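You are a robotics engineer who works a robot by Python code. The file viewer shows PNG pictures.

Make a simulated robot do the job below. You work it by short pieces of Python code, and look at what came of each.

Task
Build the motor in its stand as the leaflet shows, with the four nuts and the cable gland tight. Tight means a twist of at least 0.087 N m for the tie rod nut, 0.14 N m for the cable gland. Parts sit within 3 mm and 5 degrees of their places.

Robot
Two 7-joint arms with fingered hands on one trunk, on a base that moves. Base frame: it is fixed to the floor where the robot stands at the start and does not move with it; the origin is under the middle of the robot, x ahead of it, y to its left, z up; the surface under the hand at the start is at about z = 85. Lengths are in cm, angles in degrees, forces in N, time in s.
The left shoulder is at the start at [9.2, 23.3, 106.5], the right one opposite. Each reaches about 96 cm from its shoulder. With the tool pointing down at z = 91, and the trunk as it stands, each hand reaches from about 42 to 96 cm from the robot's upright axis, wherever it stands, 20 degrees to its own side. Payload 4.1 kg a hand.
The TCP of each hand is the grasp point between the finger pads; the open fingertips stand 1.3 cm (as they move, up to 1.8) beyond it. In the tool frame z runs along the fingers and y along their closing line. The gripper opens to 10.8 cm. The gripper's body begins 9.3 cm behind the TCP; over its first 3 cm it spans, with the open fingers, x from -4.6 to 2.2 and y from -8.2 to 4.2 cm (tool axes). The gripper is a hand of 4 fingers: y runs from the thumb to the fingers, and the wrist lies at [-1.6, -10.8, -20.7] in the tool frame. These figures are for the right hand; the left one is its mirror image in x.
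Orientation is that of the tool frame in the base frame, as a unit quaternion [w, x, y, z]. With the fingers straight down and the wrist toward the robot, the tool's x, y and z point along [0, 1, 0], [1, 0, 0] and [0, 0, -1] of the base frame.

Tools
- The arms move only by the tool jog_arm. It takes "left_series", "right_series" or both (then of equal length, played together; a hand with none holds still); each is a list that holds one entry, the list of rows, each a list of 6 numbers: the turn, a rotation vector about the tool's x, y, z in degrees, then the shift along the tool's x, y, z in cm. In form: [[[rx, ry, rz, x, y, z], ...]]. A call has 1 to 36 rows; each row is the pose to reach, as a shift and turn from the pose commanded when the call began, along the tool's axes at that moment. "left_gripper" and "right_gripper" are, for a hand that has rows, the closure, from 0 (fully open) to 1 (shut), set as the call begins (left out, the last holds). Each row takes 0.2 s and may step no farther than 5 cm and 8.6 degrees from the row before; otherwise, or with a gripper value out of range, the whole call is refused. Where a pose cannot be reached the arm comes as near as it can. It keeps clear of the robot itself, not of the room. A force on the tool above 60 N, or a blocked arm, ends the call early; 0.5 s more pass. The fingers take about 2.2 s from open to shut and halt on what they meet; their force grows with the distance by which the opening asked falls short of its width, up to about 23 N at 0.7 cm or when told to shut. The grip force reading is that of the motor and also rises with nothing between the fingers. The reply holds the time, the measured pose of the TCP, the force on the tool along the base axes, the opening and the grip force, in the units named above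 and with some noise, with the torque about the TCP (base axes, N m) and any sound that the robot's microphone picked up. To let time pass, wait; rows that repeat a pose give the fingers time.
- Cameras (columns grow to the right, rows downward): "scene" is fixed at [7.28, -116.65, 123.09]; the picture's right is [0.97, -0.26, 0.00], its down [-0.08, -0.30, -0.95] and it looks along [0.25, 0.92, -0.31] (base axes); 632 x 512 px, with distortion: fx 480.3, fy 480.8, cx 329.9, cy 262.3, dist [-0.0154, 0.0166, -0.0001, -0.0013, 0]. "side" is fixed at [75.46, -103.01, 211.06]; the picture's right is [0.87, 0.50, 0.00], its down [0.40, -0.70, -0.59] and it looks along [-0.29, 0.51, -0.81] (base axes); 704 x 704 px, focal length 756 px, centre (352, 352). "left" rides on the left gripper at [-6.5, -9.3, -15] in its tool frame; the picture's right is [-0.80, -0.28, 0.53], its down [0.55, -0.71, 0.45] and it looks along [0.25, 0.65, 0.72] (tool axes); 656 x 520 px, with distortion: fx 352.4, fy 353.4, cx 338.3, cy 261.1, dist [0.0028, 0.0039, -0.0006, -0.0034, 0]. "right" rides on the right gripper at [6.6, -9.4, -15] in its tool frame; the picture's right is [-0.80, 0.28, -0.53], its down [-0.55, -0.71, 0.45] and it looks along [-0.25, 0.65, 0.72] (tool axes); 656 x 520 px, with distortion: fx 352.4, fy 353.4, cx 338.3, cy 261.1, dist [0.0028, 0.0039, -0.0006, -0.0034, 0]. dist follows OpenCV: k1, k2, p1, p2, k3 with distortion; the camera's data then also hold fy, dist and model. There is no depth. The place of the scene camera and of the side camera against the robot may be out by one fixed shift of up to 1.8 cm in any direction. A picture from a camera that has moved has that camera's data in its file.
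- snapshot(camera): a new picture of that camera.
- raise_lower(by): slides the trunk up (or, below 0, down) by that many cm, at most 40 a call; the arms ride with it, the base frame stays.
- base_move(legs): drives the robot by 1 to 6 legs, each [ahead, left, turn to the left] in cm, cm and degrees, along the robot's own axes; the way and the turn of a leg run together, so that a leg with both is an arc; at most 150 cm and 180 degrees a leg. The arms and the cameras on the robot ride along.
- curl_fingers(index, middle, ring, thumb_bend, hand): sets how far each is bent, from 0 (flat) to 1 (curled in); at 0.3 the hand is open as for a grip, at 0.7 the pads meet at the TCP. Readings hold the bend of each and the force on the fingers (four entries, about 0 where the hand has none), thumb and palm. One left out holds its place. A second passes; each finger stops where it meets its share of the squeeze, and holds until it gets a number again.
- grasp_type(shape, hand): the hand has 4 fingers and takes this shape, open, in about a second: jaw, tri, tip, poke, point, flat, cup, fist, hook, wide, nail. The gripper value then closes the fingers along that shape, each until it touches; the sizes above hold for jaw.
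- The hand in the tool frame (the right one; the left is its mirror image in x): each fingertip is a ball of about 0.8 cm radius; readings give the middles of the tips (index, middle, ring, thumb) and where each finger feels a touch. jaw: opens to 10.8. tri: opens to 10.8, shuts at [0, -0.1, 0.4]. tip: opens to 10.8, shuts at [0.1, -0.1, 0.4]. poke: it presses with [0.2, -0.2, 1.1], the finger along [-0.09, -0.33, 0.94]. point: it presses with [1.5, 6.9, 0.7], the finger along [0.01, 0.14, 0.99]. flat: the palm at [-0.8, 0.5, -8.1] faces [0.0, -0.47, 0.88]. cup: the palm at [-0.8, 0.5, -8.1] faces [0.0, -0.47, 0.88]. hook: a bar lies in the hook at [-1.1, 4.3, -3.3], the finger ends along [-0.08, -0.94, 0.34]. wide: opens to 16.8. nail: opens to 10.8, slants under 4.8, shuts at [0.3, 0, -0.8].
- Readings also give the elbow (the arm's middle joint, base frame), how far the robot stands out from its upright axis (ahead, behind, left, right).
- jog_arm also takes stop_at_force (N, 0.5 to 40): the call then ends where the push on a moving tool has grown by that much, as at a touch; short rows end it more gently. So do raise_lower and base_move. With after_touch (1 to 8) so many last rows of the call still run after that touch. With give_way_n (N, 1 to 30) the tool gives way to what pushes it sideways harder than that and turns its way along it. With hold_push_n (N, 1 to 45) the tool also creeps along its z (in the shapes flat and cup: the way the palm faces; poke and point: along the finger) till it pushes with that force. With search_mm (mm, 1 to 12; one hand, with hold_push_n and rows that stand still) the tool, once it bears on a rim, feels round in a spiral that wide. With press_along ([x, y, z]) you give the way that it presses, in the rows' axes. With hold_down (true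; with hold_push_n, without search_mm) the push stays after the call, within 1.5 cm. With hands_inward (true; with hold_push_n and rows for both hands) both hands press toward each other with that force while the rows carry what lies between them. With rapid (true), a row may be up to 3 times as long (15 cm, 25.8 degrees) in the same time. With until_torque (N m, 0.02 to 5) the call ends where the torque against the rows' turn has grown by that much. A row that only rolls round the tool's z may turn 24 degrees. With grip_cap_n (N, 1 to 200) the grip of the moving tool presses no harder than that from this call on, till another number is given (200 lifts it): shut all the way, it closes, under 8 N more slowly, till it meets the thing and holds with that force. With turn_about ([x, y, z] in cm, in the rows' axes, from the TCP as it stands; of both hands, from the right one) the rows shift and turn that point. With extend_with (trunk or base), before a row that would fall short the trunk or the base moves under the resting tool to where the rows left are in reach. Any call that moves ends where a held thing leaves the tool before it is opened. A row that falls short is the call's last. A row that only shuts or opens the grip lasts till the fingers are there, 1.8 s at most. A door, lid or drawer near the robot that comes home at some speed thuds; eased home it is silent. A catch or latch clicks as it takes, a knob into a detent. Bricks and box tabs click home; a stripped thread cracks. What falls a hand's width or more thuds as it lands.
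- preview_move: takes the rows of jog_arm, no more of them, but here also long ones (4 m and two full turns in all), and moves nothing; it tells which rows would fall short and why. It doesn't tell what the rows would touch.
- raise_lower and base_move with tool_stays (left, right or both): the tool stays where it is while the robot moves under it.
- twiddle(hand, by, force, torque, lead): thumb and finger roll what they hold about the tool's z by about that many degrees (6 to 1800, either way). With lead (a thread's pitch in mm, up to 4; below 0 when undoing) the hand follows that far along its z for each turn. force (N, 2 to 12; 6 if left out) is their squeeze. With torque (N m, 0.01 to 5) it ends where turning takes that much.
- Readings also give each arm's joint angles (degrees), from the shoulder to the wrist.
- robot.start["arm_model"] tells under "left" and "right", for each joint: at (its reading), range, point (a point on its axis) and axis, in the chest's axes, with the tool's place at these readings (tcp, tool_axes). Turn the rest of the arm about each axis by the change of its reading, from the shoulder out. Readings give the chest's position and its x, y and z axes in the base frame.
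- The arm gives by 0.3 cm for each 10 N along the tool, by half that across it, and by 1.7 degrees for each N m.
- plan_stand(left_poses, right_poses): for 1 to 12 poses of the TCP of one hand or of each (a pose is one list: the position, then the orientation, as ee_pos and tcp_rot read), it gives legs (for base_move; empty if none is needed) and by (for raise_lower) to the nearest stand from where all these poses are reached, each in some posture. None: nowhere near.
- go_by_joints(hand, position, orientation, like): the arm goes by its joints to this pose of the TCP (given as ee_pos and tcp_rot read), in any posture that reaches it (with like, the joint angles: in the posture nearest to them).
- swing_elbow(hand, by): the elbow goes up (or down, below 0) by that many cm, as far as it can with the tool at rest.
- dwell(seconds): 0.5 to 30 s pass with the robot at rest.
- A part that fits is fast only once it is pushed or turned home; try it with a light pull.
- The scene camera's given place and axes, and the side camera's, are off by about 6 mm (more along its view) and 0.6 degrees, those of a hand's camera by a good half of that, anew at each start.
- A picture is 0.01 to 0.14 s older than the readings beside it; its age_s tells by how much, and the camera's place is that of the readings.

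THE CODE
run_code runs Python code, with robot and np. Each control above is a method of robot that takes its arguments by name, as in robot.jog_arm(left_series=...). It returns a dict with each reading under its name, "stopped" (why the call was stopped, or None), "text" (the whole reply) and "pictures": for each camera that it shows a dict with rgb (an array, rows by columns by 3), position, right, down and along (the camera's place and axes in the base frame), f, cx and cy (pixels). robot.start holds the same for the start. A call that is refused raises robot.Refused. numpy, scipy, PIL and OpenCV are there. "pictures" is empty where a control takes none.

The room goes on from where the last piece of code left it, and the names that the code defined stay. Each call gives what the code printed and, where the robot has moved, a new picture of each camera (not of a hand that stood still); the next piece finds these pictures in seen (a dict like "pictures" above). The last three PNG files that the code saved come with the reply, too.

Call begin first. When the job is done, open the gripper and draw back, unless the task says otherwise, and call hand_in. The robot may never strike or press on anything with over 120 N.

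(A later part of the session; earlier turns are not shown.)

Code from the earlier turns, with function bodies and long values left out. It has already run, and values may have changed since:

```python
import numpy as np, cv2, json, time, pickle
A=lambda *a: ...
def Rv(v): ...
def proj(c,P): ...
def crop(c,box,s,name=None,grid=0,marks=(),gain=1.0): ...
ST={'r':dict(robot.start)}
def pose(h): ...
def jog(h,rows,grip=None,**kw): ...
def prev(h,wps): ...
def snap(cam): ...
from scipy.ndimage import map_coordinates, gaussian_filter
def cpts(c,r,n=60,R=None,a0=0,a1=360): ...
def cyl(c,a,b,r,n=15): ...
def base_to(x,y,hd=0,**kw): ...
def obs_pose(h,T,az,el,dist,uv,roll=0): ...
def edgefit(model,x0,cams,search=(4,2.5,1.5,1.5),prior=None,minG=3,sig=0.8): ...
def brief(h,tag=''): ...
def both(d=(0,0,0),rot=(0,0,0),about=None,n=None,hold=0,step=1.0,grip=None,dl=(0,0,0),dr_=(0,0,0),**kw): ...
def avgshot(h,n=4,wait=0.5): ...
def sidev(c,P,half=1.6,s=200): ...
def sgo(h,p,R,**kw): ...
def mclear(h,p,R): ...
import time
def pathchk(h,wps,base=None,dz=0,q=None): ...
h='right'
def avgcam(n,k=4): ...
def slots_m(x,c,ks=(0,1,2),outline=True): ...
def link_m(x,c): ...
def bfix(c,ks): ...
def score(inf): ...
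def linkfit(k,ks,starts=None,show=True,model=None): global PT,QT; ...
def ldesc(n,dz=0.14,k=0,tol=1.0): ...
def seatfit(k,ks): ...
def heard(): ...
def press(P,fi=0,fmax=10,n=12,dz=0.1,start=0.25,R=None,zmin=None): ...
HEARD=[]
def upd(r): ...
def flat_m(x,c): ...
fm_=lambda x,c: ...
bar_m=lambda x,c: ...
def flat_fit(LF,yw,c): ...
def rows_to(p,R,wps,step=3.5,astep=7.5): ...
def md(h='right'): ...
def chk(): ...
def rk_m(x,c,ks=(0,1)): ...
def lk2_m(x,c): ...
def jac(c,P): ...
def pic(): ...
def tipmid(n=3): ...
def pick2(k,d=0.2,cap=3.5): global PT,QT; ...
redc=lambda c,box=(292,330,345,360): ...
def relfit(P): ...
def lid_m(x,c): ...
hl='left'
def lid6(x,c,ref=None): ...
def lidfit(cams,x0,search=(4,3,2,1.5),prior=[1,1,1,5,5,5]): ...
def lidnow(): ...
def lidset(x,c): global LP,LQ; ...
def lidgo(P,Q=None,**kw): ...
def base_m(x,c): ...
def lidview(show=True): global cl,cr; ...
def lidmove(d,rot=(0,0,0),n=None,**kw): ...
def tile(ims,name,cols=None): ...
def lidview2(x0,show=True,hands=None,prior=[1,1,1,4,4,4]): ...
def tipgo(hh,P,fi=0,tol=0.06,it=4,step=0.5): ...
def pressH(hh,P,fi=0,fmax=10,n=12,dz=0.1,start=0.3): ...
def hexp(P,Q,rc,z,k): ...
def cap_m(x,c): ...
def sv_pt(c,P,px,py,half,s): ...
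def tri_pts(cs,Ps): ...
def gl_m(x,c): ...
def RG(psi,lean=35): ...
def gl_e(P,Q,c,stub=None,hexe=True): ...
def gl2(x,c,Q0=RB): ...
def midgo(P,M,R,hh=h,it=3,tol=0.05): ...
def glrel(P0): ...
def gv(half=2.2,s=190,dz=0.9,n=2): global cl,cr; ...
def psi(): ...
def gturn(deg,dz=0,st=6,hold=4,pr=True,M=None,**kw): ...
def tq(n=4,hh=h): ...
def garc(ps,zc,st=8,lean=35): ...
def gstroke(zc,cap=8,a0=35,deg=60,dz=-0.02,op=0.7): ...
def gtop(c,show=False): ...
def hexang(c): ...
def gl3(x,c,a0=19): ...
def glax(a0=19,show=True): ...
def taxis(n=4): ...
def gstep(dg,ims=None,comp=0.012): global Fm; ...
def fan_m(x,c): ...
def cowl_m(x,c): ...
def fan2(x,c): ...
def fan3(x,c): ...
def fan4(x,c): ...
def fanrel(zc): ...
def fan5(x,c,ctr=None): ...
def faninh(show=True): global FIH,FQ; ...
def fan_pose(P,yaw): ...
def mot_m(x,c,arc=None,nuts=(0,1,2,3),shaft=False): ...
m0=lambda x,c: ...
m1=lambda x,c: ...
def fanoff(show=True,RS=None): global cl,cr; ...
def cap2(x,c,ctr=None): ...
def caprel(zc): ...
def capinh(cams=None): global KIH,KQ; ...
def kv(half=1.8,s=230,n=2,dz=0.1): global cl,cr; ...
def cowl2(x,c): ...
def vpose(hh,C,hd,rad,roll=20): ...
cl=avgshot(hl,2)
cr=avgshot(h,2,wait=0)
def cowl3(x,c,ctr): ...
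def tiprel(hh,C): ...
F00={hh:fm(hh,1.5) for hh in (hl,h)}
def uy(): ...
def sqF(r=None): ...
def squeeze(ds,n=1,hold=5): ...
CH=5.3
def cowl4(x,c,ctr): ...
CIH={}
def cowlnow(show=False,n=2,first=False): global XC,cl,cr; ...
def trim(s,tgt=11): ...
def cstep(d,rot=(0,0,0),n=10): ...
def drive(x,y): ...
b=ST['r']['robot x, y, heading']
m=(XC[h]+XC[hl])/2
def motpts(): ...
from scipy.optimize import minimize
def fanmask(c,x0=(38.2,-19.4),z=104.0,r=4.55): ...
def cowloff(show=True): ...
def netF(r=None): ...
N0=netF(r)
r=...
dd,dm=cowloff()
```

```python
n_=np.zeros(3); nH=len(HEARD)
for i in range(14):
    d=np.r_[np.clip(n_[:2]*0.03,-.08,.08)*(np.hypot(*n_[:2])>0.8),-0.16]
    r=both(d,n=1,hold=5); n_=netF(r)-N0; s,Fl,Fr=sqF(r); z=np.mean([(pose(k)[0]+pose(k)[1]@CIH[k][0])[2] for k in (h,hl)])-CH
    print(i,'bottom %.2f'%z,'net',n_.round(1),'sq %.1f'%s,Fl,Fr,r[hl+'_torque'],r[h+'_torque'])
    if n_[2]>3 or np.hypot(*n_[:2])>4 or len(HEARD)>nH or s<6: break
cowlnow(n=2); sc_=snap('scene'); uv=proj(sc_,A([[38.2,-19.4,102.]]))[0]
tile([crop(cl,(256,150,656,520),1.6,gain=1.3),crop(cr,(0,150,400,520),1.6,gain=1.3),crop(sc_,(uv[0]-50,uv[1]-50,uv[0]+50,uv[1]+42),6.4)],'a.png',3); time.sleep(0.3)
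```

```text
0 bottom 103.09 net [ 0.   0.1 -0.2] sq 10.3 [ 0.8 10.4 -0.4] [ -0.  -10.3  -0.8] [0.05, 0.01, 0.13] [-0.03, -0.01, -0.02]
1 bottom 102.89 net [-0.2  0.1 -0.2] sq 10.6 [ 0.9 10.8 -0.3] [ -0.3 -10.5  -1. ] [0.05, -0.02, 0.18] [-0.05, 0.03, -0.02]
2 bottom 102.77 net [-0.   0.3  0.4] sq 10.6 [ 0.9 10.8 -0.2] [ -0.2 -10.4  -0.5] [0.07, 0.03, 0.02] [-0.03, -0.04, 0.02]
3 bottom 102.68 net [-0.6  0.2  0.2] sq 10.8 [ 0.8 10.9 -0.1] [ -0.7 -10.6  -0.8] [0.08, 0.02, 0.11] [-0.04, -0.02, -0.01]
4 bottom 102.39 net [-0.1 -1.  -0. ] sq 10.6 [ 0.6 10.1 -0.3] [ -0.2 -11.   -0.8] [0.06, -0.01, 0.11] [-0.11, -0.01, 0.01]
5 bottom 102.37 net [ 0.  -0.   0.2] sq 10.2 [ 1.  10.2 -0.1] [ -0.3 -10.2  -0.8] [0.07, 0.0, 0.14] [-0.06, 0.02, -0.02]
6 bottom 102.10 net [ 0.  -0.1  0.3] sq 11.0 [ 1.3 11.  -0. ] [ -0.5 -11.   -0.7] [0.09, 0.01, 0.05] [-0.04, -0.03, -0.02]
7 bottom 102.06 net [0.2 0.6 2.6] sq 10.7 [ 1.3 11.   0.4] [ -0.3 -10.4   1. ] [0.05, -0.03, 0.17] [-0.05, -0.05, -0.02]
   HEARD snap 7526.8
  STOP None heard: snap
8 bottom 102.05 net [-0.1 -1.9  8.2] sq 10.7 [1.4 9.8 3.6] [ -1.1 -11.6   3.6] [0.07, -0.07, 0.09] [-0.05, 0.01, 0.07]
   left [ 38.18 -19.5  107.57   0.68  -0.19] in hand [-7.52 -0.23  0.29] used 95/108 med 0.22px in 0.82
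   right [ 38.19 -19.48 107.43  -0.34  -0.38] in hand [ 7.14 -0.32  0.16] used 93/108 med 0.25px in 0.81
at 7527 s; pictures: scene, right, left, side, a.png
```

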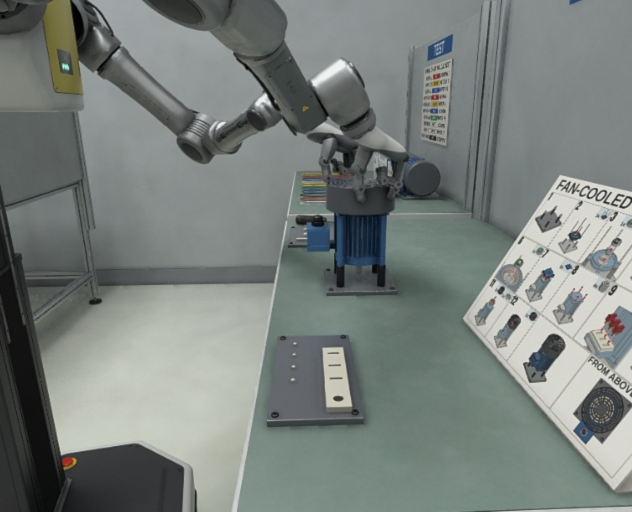

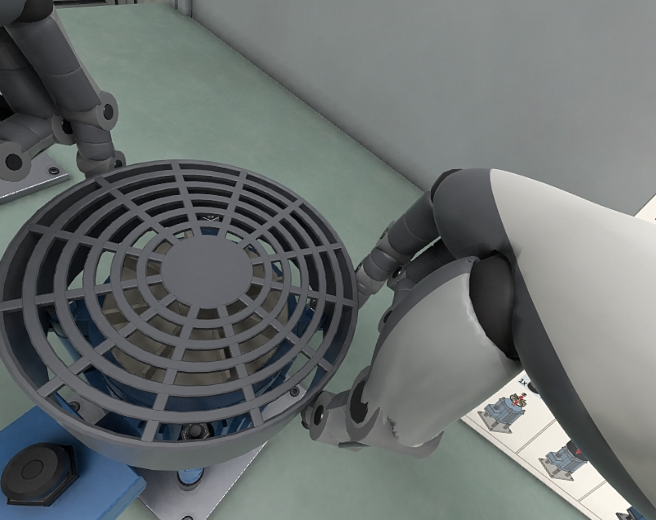

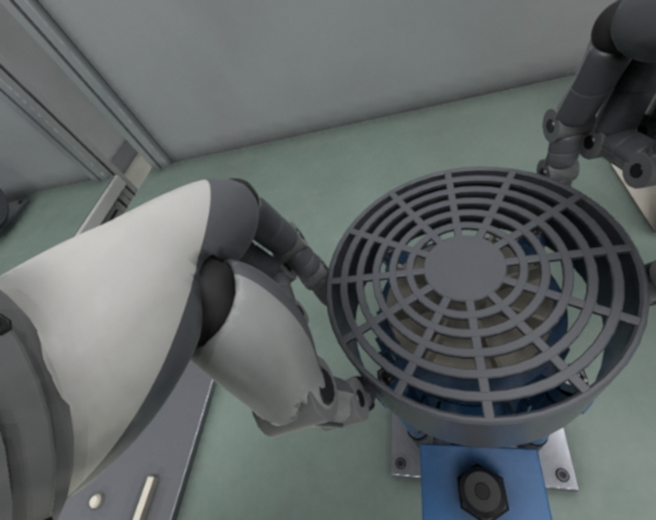

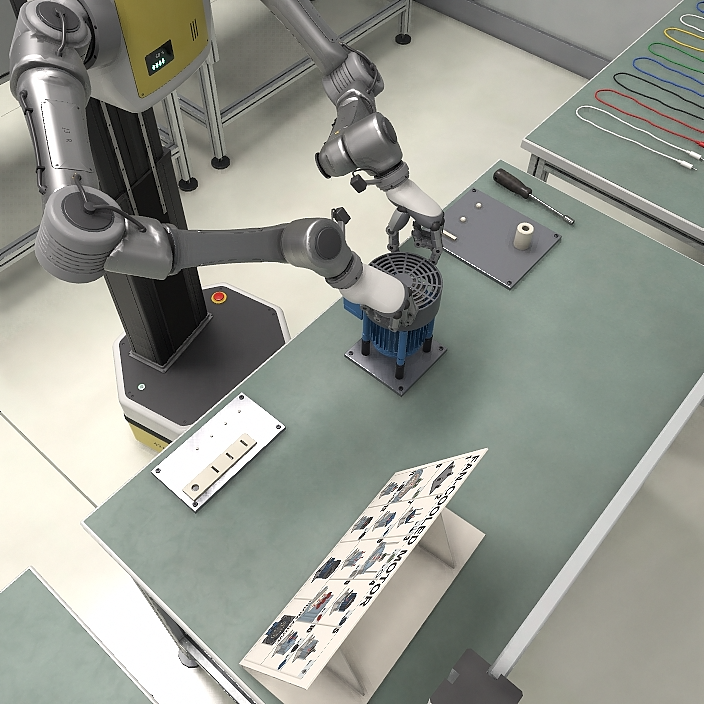

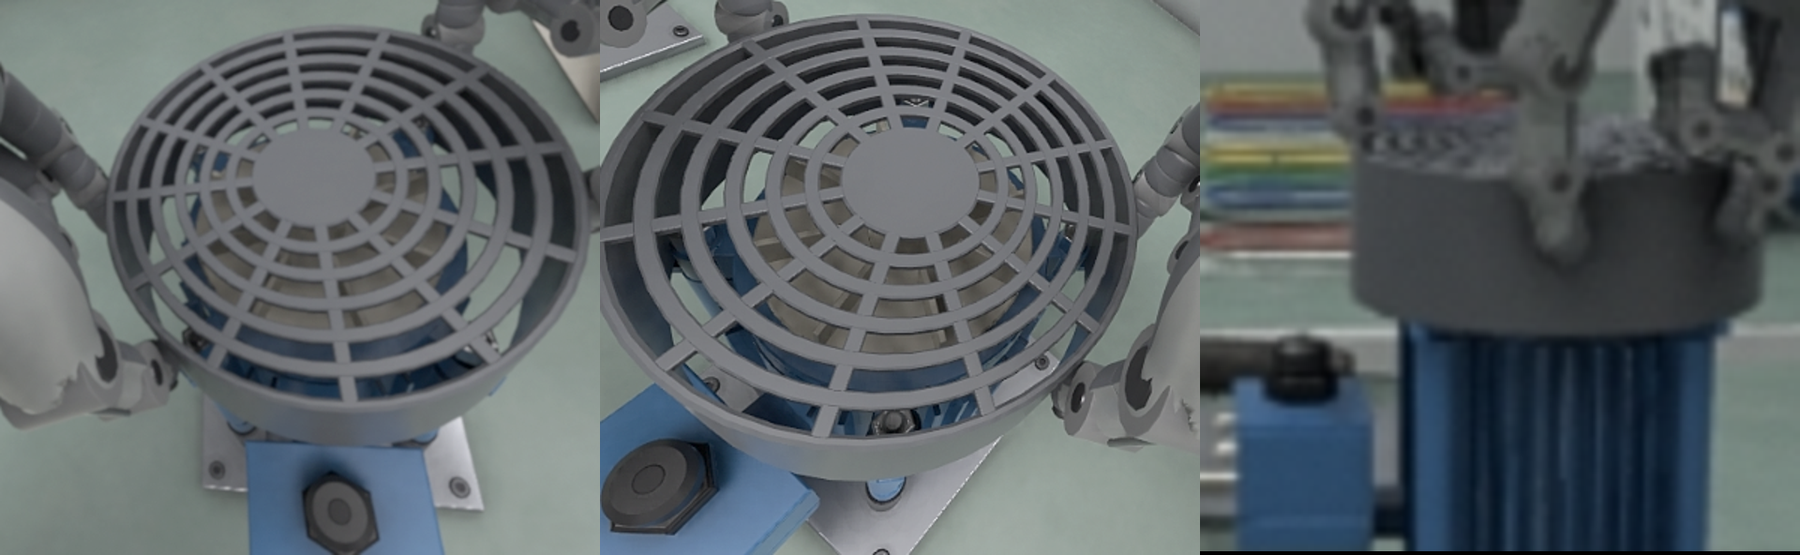

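```python
u=uy(); r=both((0,0,0.1),dl=u*0.8,dr_=-u*0.8,n=6,hold=3); print(sqF(r))
r=both((0,0,0.3),dl=u*3,dr_=-u*3,n=5,hold=1)
r=both((-2,0,8),dl=u*2,dr_=-u*2,n=6,hold=1); print(HEARD[-3:])
brief(h); brief(hl); print(ST['r'][h+'_joint angles'], ST['r'][hl+'_joint angles'])
MC_=A(38.2,-19.4,99)
for hh,az,uv in ((h,215,(170,260)),(hl,125,(490,260))):
    p_,R_=obs_pose(hh,MC_,az,8,34,uv); print(hh,p_.round(1),mclear(hh,p_,R_),prev(hh,[(p_+A(0,0,12),R_),(p_,R_)])[:160]); pathchk(hh,[(p_+A(0,0,12),R_),(p_,R_)])
```

```text
(np.float64(0.36555960141060756), array([0.2, 0. , 0.6]), array([ 0.2, -0.7, -0.2]))
  STOP stopped in row 3 (right hand): the held thing left the tool; the commanded pose is now the measured one 
[(7255.1, 'snap'), (7348.7, 'snap'), (7526.8, 'snap')]
[r] t=7533 p=[ 37.7  -29.32 113.77] yaw=7.0 tilt=13.9 F=[-0.1 -0.3  0. ] T=[ 0.02  0.   -0.02] w=4.64 g=0.0 ff=[0.1, 0.0, 0.0, 0.0, 0.0, 0.0]  
[l] t=7533 p=[ 34.28  -9.05 113.82] yaw=11.4 tilt=15.6 F=[-0.7 -0.2  0. ] T=[ 0.02  0.01 -0.01] w=4.64 g=0.0 ff=[0.1, 0.0, 0.1, 0.0, 0.0, 0.0]  
[72.0, 69.3, -89.1, 113.1, 47.6, -39.0, 80.2] [45.2, 16.8, -46.8, 109.0, 15.2, -97.5, 80.7]
right [ 28.8 -36.5 102.1] (8.2, 99.0, 111.5) every row is in reach
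right fingertips at the last pose, as now bent (base frame): [[30.8, -35.4, 104.5], [25.5, -39.4, 104.9], [25.5, -41.3, 105.1], [27.6, -37
   [ 28.8 -36.5 114.1] [ -5.  39.  -5. 106. -65.  16. 104.] 0 motor 27.3 12.8 leaf 43.0
   [ 28.8 -36.5 102.1] [ -6.  20.   2.  90. -60.  32.  79.] 0 motor 24.5 8.2 leaf 37.5
left [ 36.2  -1.4 101.8] (6.7, 98.7, 111.3) every row is in reach
left fingertips at the last pose, as now bent (base frame): [[37.6, -3.2, 104.0], [34.1, 2.4, 104.6], [34.8, 4.3, 104.8], [35.3, 0.0, 99.1
   [ 36.2  -1.4 113.8] [ 26.  40. -46. 101.  -6.   1.  52.] 0 motor 25.9 11.4 leaf 65.2
   [ 36.2  -1.4 101.8] [ 20.  30. -44.  84.  -8.  15.  43.] 0 motor 23.0 6.7 leaf 61.4
at 7533 s; pictures: scene, right, left, side
```

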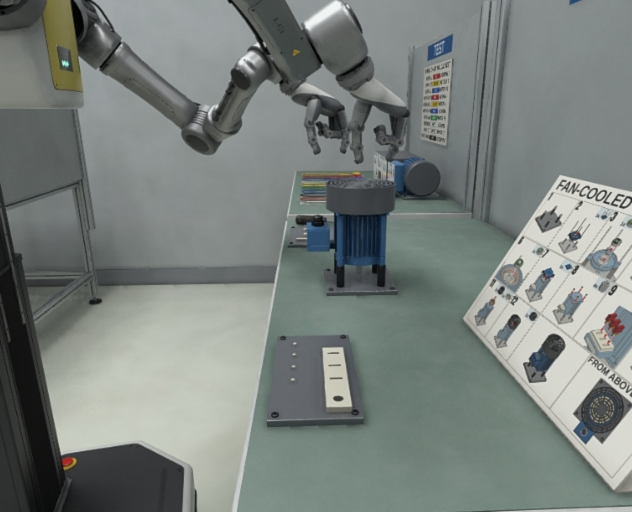

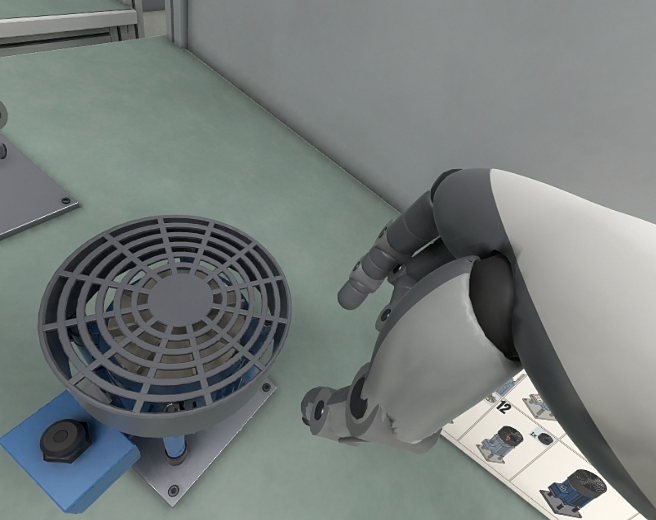

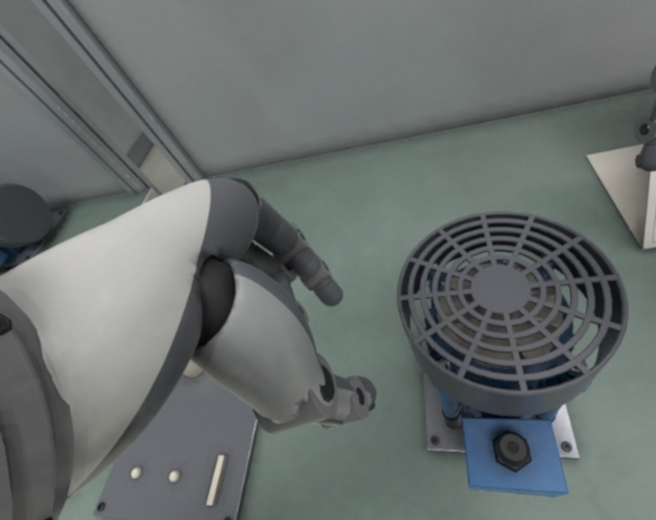

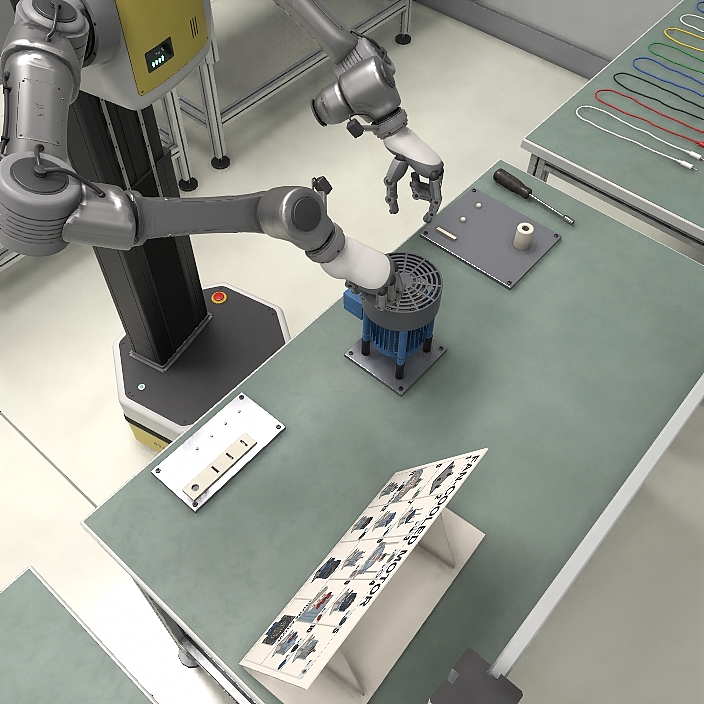

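```python
VV={}
for hh,az,uv,sg in ((hl,125,(490,260),1),(h,215,(170,260),-1)):
    p_,R_=obs_pose(hh,MC_,az,8,35,uv); p,R=pose(hh)
    sgo(hh,A(p_[0],p_[1]+sg*2,116),R,step=3,quiet=True); sgo(hh,A(p_[0],p_[1]+sg*2,115),R_,step=3,quiet=True); print(md(hh)); sgo(hh,p_+A(0,sg*1,0),R_,step=2.5); print(md(hh)); VV[hh]=avgshot(hh,3)
tile([sidev(VV[k],A(37,-19.2,97),13,34) for k in (h,hl)],'a.png'); time.sleep(0.3)
def cowl5(x,c):
    P=A(x[:3]); Q=Rv(A(x[3],x[4],0)); az=np.degrees(np.arctan2(c['position'][1]+19.4,c['position'][0]-38.2))
    return [cpts(P+Q@A(0,0,-CH),x[5],30,R=Q,a0=az-70,a1=az+70),cpts(P,x[5]-0.05,30,R=Q,a0=az-70,a1=az+70)]+cyl(c,P+Q@A(0,0,-5),P+Q@A(0,0,-.4),x[5],12)
x,inf=edgefit(cowl5,A(38.2,-19.4,107.4,0,0,7.28),list(VV.values()),search=(5,4,3,2)); print(x.round(2),inf)
```

```text
29.2
[l] t=7539 p=[ 35.58   0.21 101.9 ] yaw=-49.3 tilt=52.6 F=[-0.5  0.3 -0.3] T=[ 0.   -0.01  0.  ] w=4.64 g=0.1 ff=[0.0, 0.0, 0.1, 0.0, 0.1, 0.0]  
25.0
30.3
[r] t=7546 p=[ 28.07 -37.97 102.47] yaw=27.6 tilt=53.6 F=[-0.5  0.5 -0.4] T=[ 0.   -0.03  0.01] w=4.64 g=0.0 ff=[0.1, 0.0, 0.0, 0.0, 0.0, 0.1]  
26.2
[ 38.03 -19.54 107.5    0.21  -0.18   7.29] used 165/168 med 0.23px in 0.81
at 7546 s; pictures: scene, right, left, side, a.png
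```

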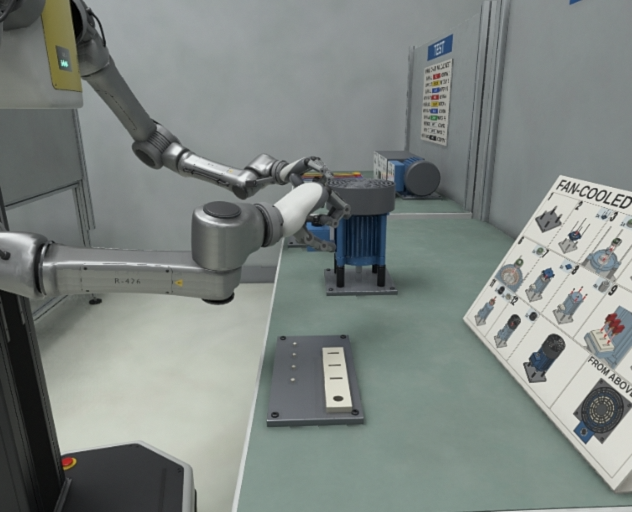

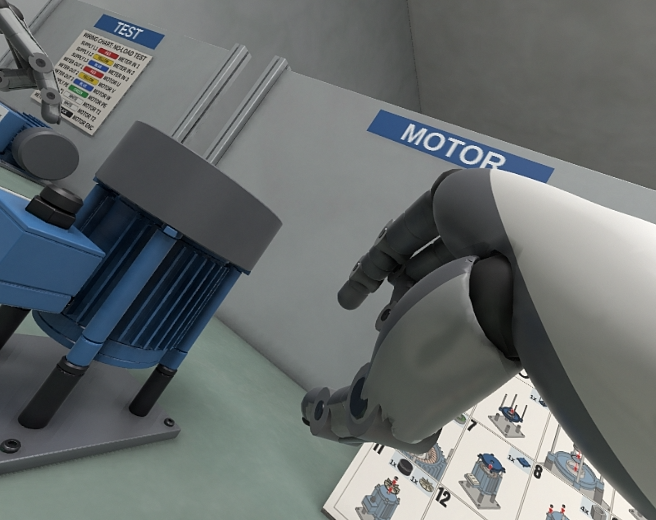

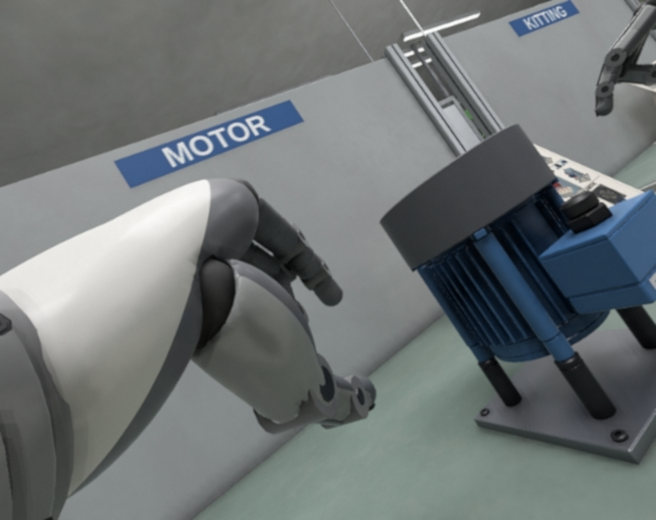

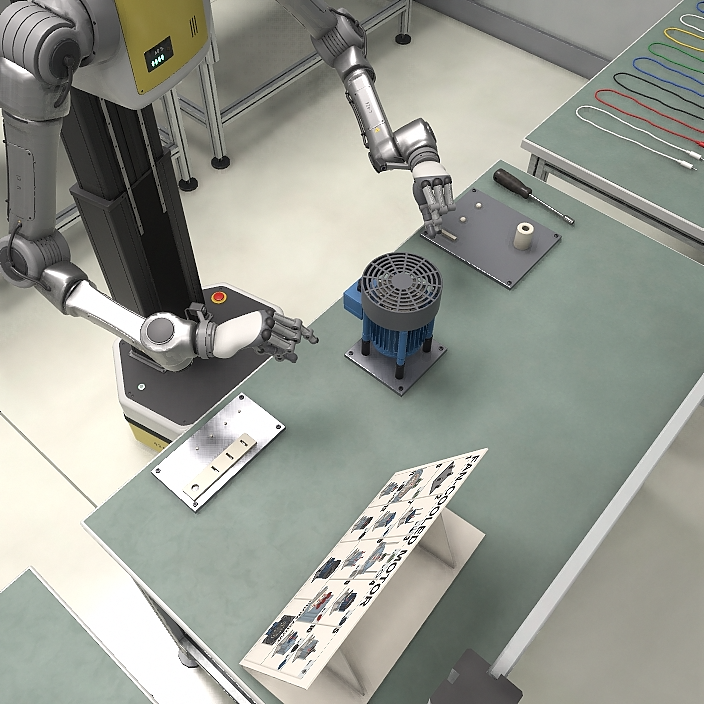

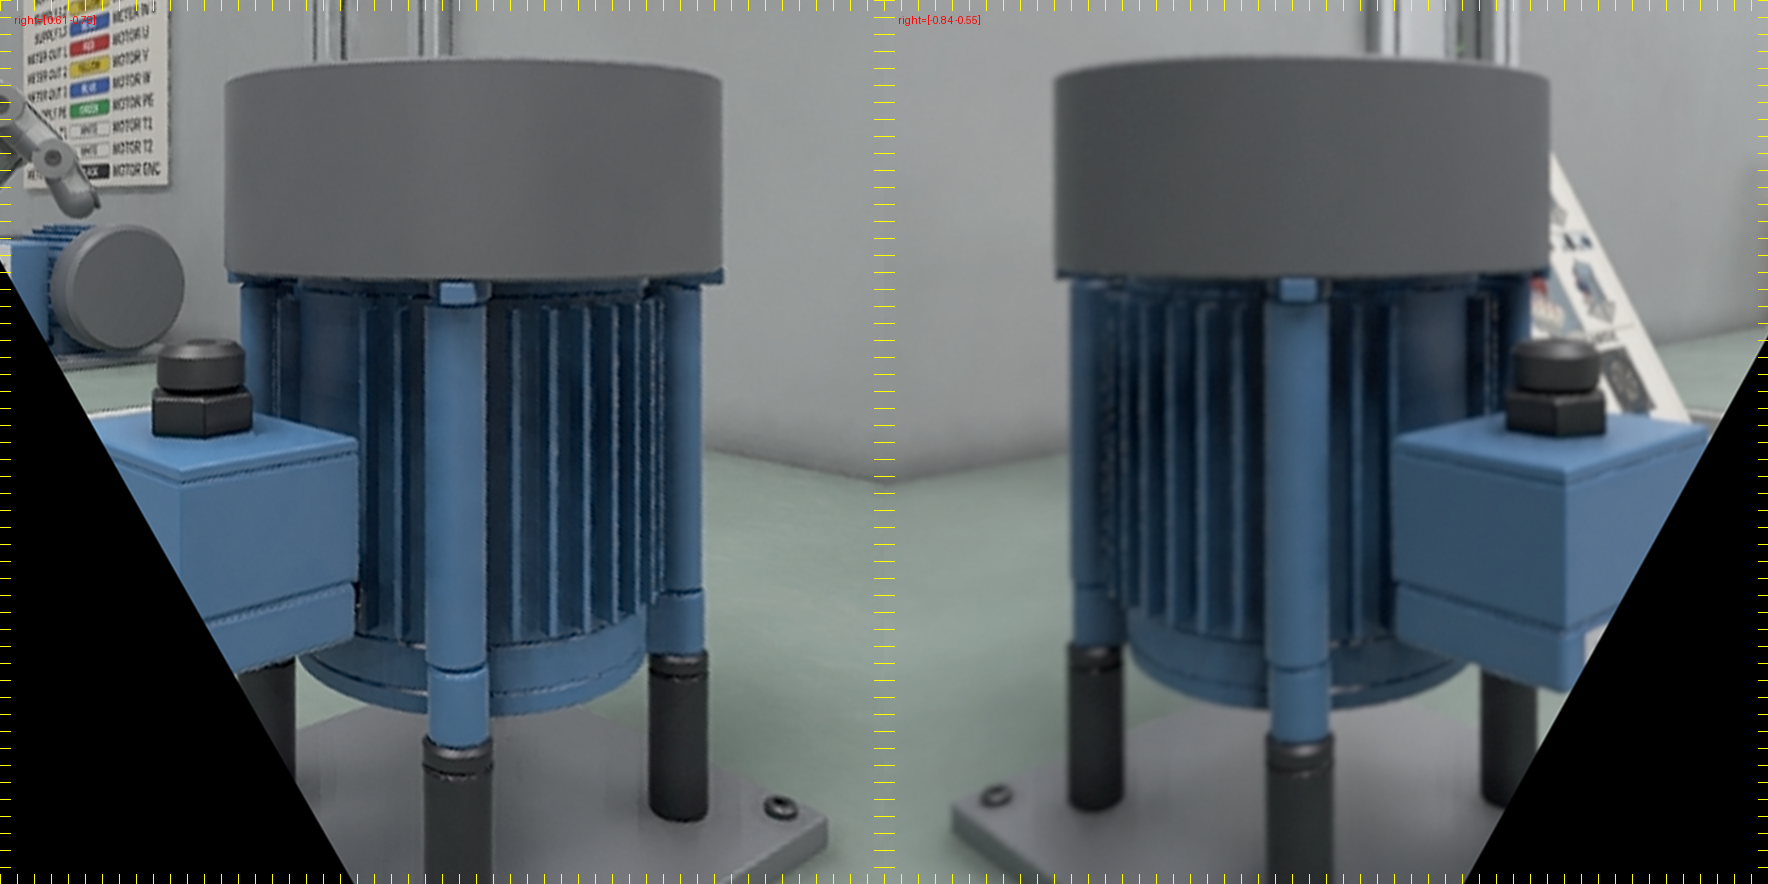

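```python
import inspect
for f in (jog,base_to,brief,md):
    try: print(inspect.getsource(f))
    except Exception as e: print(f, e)
print(pose('right'),pose('left'))
```

```text
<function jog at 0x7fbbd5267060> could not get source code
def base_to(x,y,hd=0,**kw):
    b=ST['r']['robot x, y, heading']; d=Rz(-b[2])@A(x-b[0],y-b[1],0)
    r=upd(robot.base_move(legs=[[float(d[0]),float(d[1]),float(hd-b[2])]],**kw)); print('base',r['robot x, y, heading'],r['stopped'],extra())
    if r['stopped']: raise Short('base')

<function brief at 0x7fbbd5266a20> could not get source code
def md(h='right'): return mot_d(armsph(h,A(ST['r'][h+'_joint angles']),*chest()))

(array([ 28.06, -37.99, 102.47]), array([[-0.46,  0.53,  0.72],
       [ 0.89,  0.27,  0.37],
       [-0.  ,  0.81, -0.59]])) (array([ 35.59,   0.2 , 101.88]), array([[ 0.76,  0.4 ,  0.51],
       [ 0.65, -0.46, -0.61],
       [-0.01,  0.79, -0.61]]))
at 7546 s; pictures: none, as the robot has not moved
```

```python
rows=[[0,0,0,0,0,-1.0*i] for i in range(1,6)]
pv=robot.preview_move(left_series=[rows],right_series=[rows]); print(pv['text'][:600])
r=upd(robot.jog_arm(left_series=[rows],right_series=[rows],stop_at_force=8)); print(r['stopped'])
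print(md('right'),md('left'))
still=[[0,0,0,0,0,0]]*8
r=upd(robot.jog_arm(left_series=[still],right_series=[still],left_gripper=0,right_gripper=0)); print(r['text'])
```

```text
every row is in reach
left fingertips at the last pose, as now bent (base frame): [[34.4, 1.7, 107.2], [31.0, 7.3, 107.8], [31.7, 9.2, 108.0], [32.1, 4.9, 102.3]]
right fingertips at the last pose, as now bent (base frame): [[26.6, -38.9, 107.7], [21.2, -42.8, 108.1], [21.2, -44.8, 108.3], [23.3, -41.0, 102.6]]
None
30.3 29.1
clock: 7555.2
left_ee_pos: [32.97, 3.27, 104.99]
left_tcp_rot: [0.415, 0.841, 0.312, 0.153]
left_wrist_force: [-1.0, -0.6, 0.1]
left_mean force: [0.06, 0.0, -0.02]
left_torque: [-0.04, -0.02, 0.0]
left_gripper_width: 10.41
left_grip_force: 0.0
left_shape: tip
left_bend: [0.31, 0.93, 0.95, 0.3]
left_finger forces: [0.0, 0.0, 0.0, 0.0, 0.1, 0.1]
left_fingertips: [[0.0, 5.97, 0.44], [1.04, -0.33, -5.09], [2.64, -0.84, -5.95], [0.73, -6.14, 0.19]]
left_joint angles: [17.2, 41.2, -45.9, 98.6, 10.8, 9.7, 29.9]
left_elbow: [-9.82, 39.4, 113.33]
right_ee_pos: [24.61, -39.96, 105.4]
right_tcp_rot: [0.235, 0.463, 0.763, 0.385]
right_wrist_force: [-0.2, 0.7, -0.3]
right_mean force: [0.05, -0.06, -0.05]
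right_torque: [0.01, -0.01, -0.02]
right_gripper_width: 10.16
right_grip_force: 0.0
right_shape: tip
right_bend: [0.31, 0.93, 0.95, 0.31]
right_finger forces: [0.1, 0.2, 0.0, 0.1, 0.0, 0.0]
right_fingertips: [[0.08, 6.11, 0.28], [-1.0, -0.43, -5.15], [-2.73, -0.7, -6.01], [-0.73, -6.1, 0.17]]
right_joint angles: [-12.9, 28.6, 0.3, 98.7, -51.3, 27.7, 78.6]
right_elbow: [-28.67, -49.62, 107.88]
left joints allow a turn about the tool's z of: [250.0, -70.0]
right joints allow a turn about the tool's z of: [160.0, -240.0]
trunk travel left (down, up): [-92.1, 1.9]
robot x, y, heading: [-30.02, -7.51, 0.2]
stands out: [66.7, 28.9, 55.2, 50.4]
chest position: [-29.68, -7.5, 141.35]
chest axes: [[1.0, 0.0043, -0.0024], [-0.0043, 1.0, 0.0003], [0.0024, -0.0003, 1.0]]
stops so far: 1, the hardest at 96 N
at 7556 s; pictures: scene, right, left, side
```

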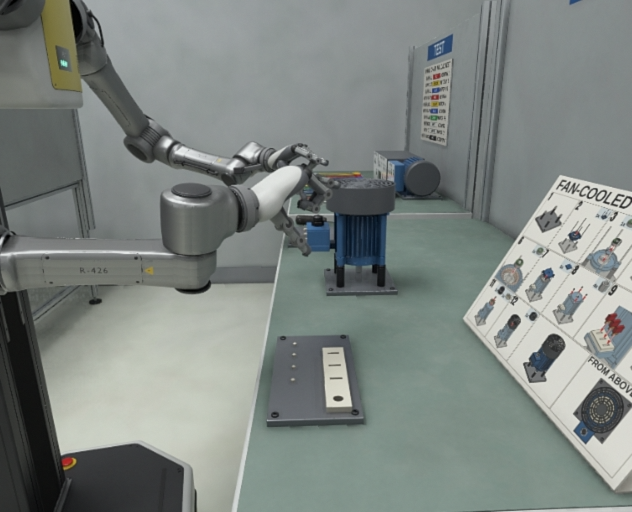

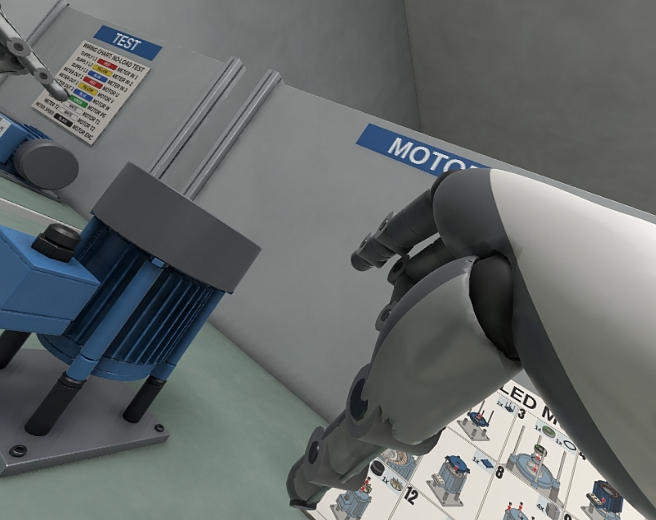

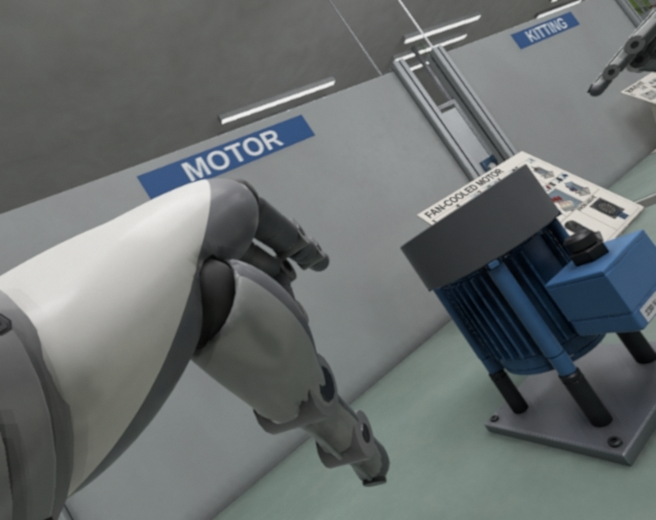

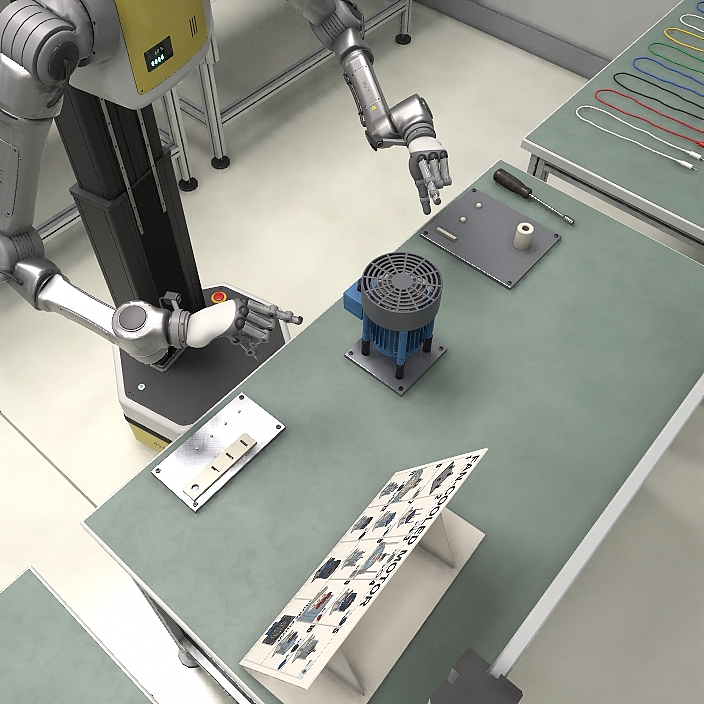

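```python
base_to(-42,-7.5)
r=upd(robot.dwell(seconds=3)); print([l for l in r['text'].split('\n') if 'sound' in l.lower() or 'heard' in l.lower()], r['stopped'])
from PIL import Image
s=robot.snapshot(camera='side'); im=Image.fromarray(s['pictures']['side']['rgb']).crop((320,140,600,420)).resize((980,980),Image.LANCZOS); im.save('final_side.png')
s=robot.snapshot(camera='scene'); im=Image.fromarray(s['pictures']['scene']['rgb']).crop((280,160,430,310)).resize((900,900),Image.LANCZOS); im.save('final_scene.png')
```

```text
base [-42.14, -7.34, -0.1] None 
[] None
at 7565 s; pictures: scene, right, left, side, final_side.png, final_scene.png
```

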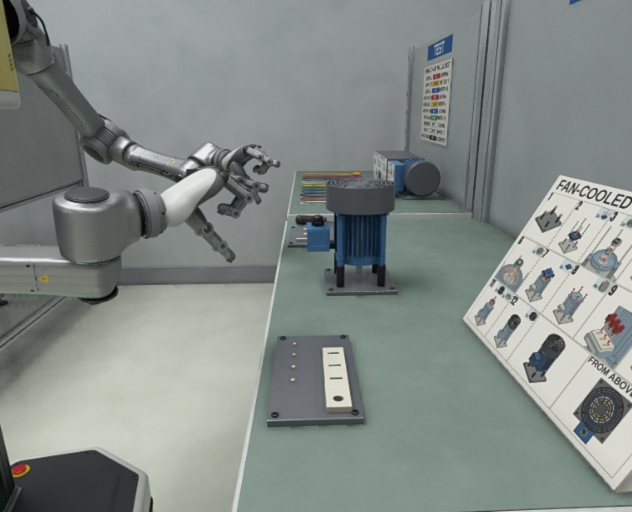

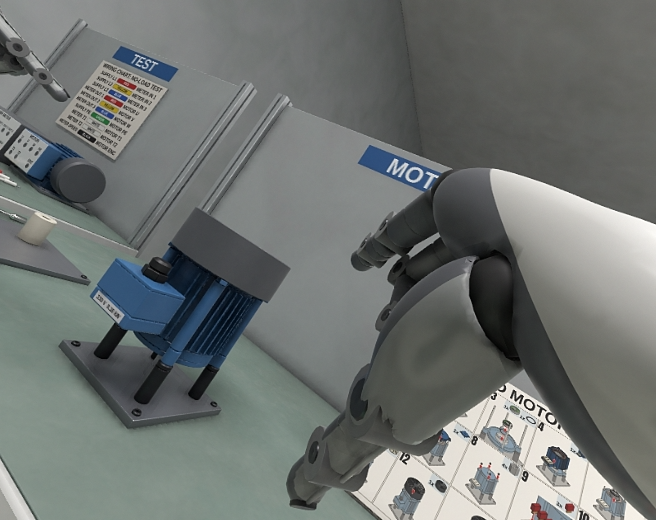

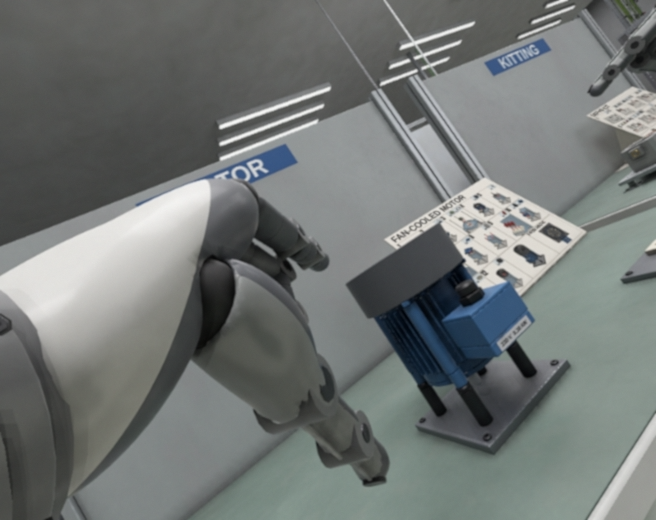

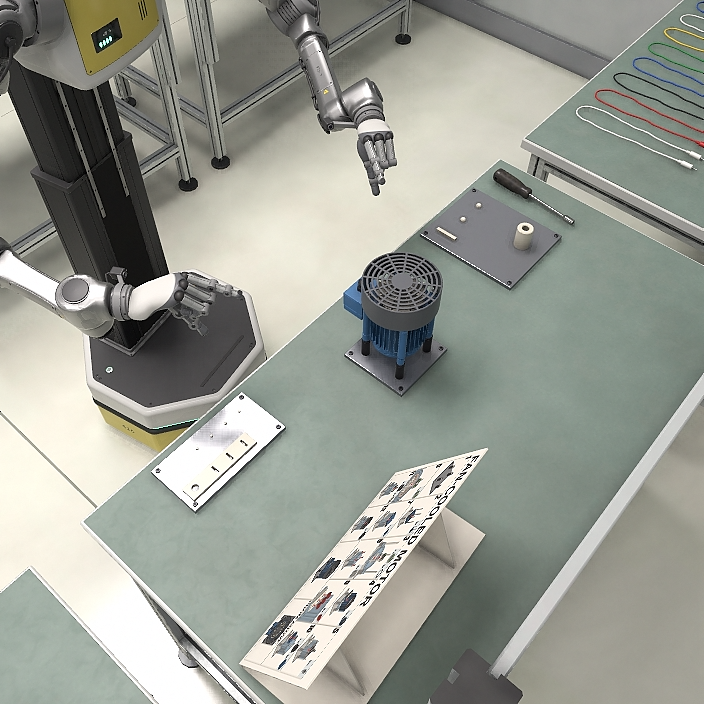

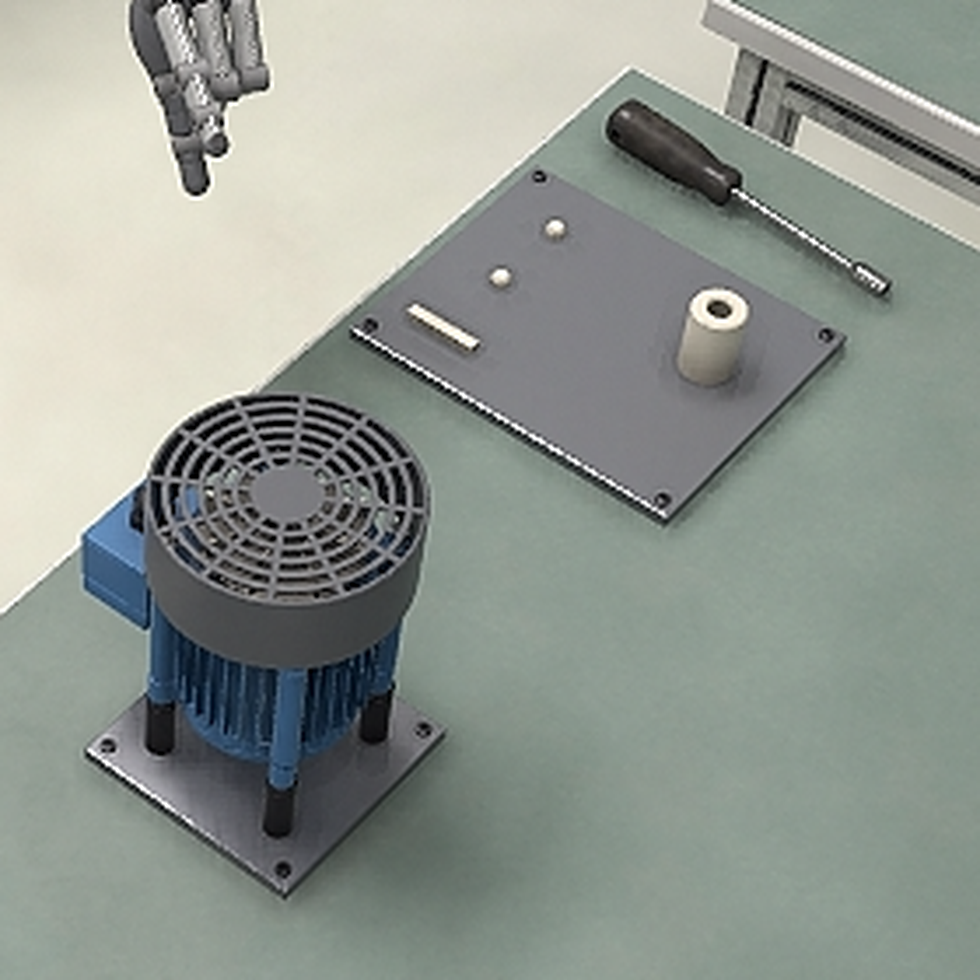

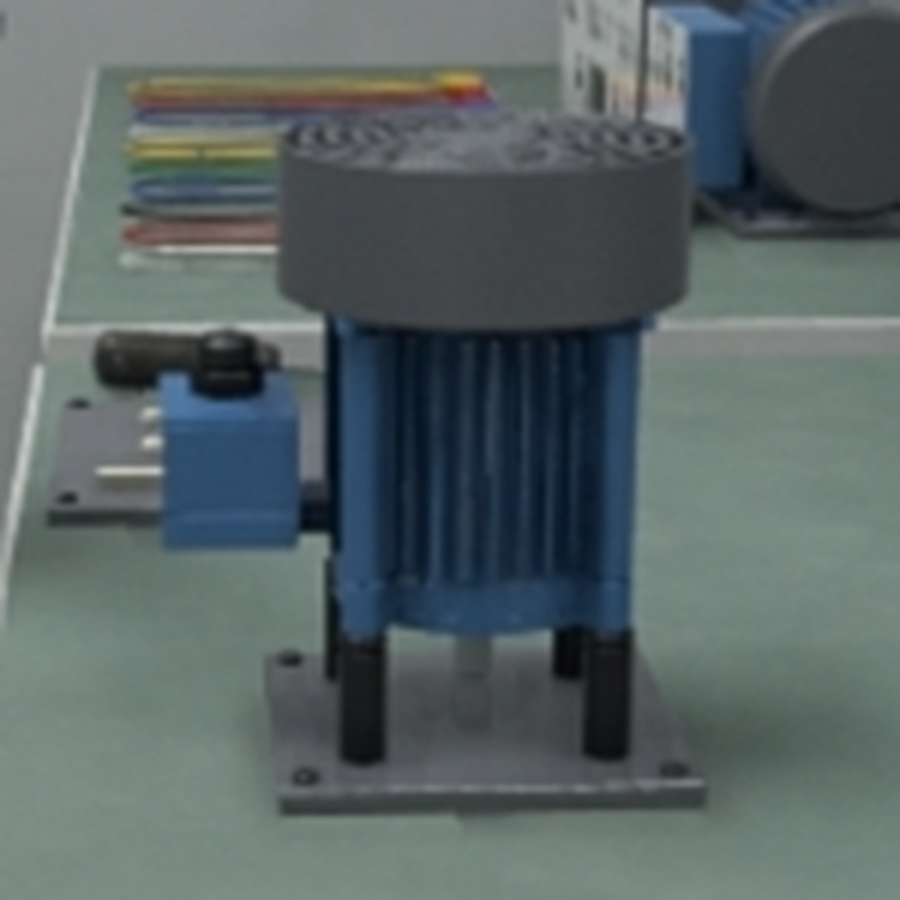

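Request:
hand_in()

```text
Handed in.
```

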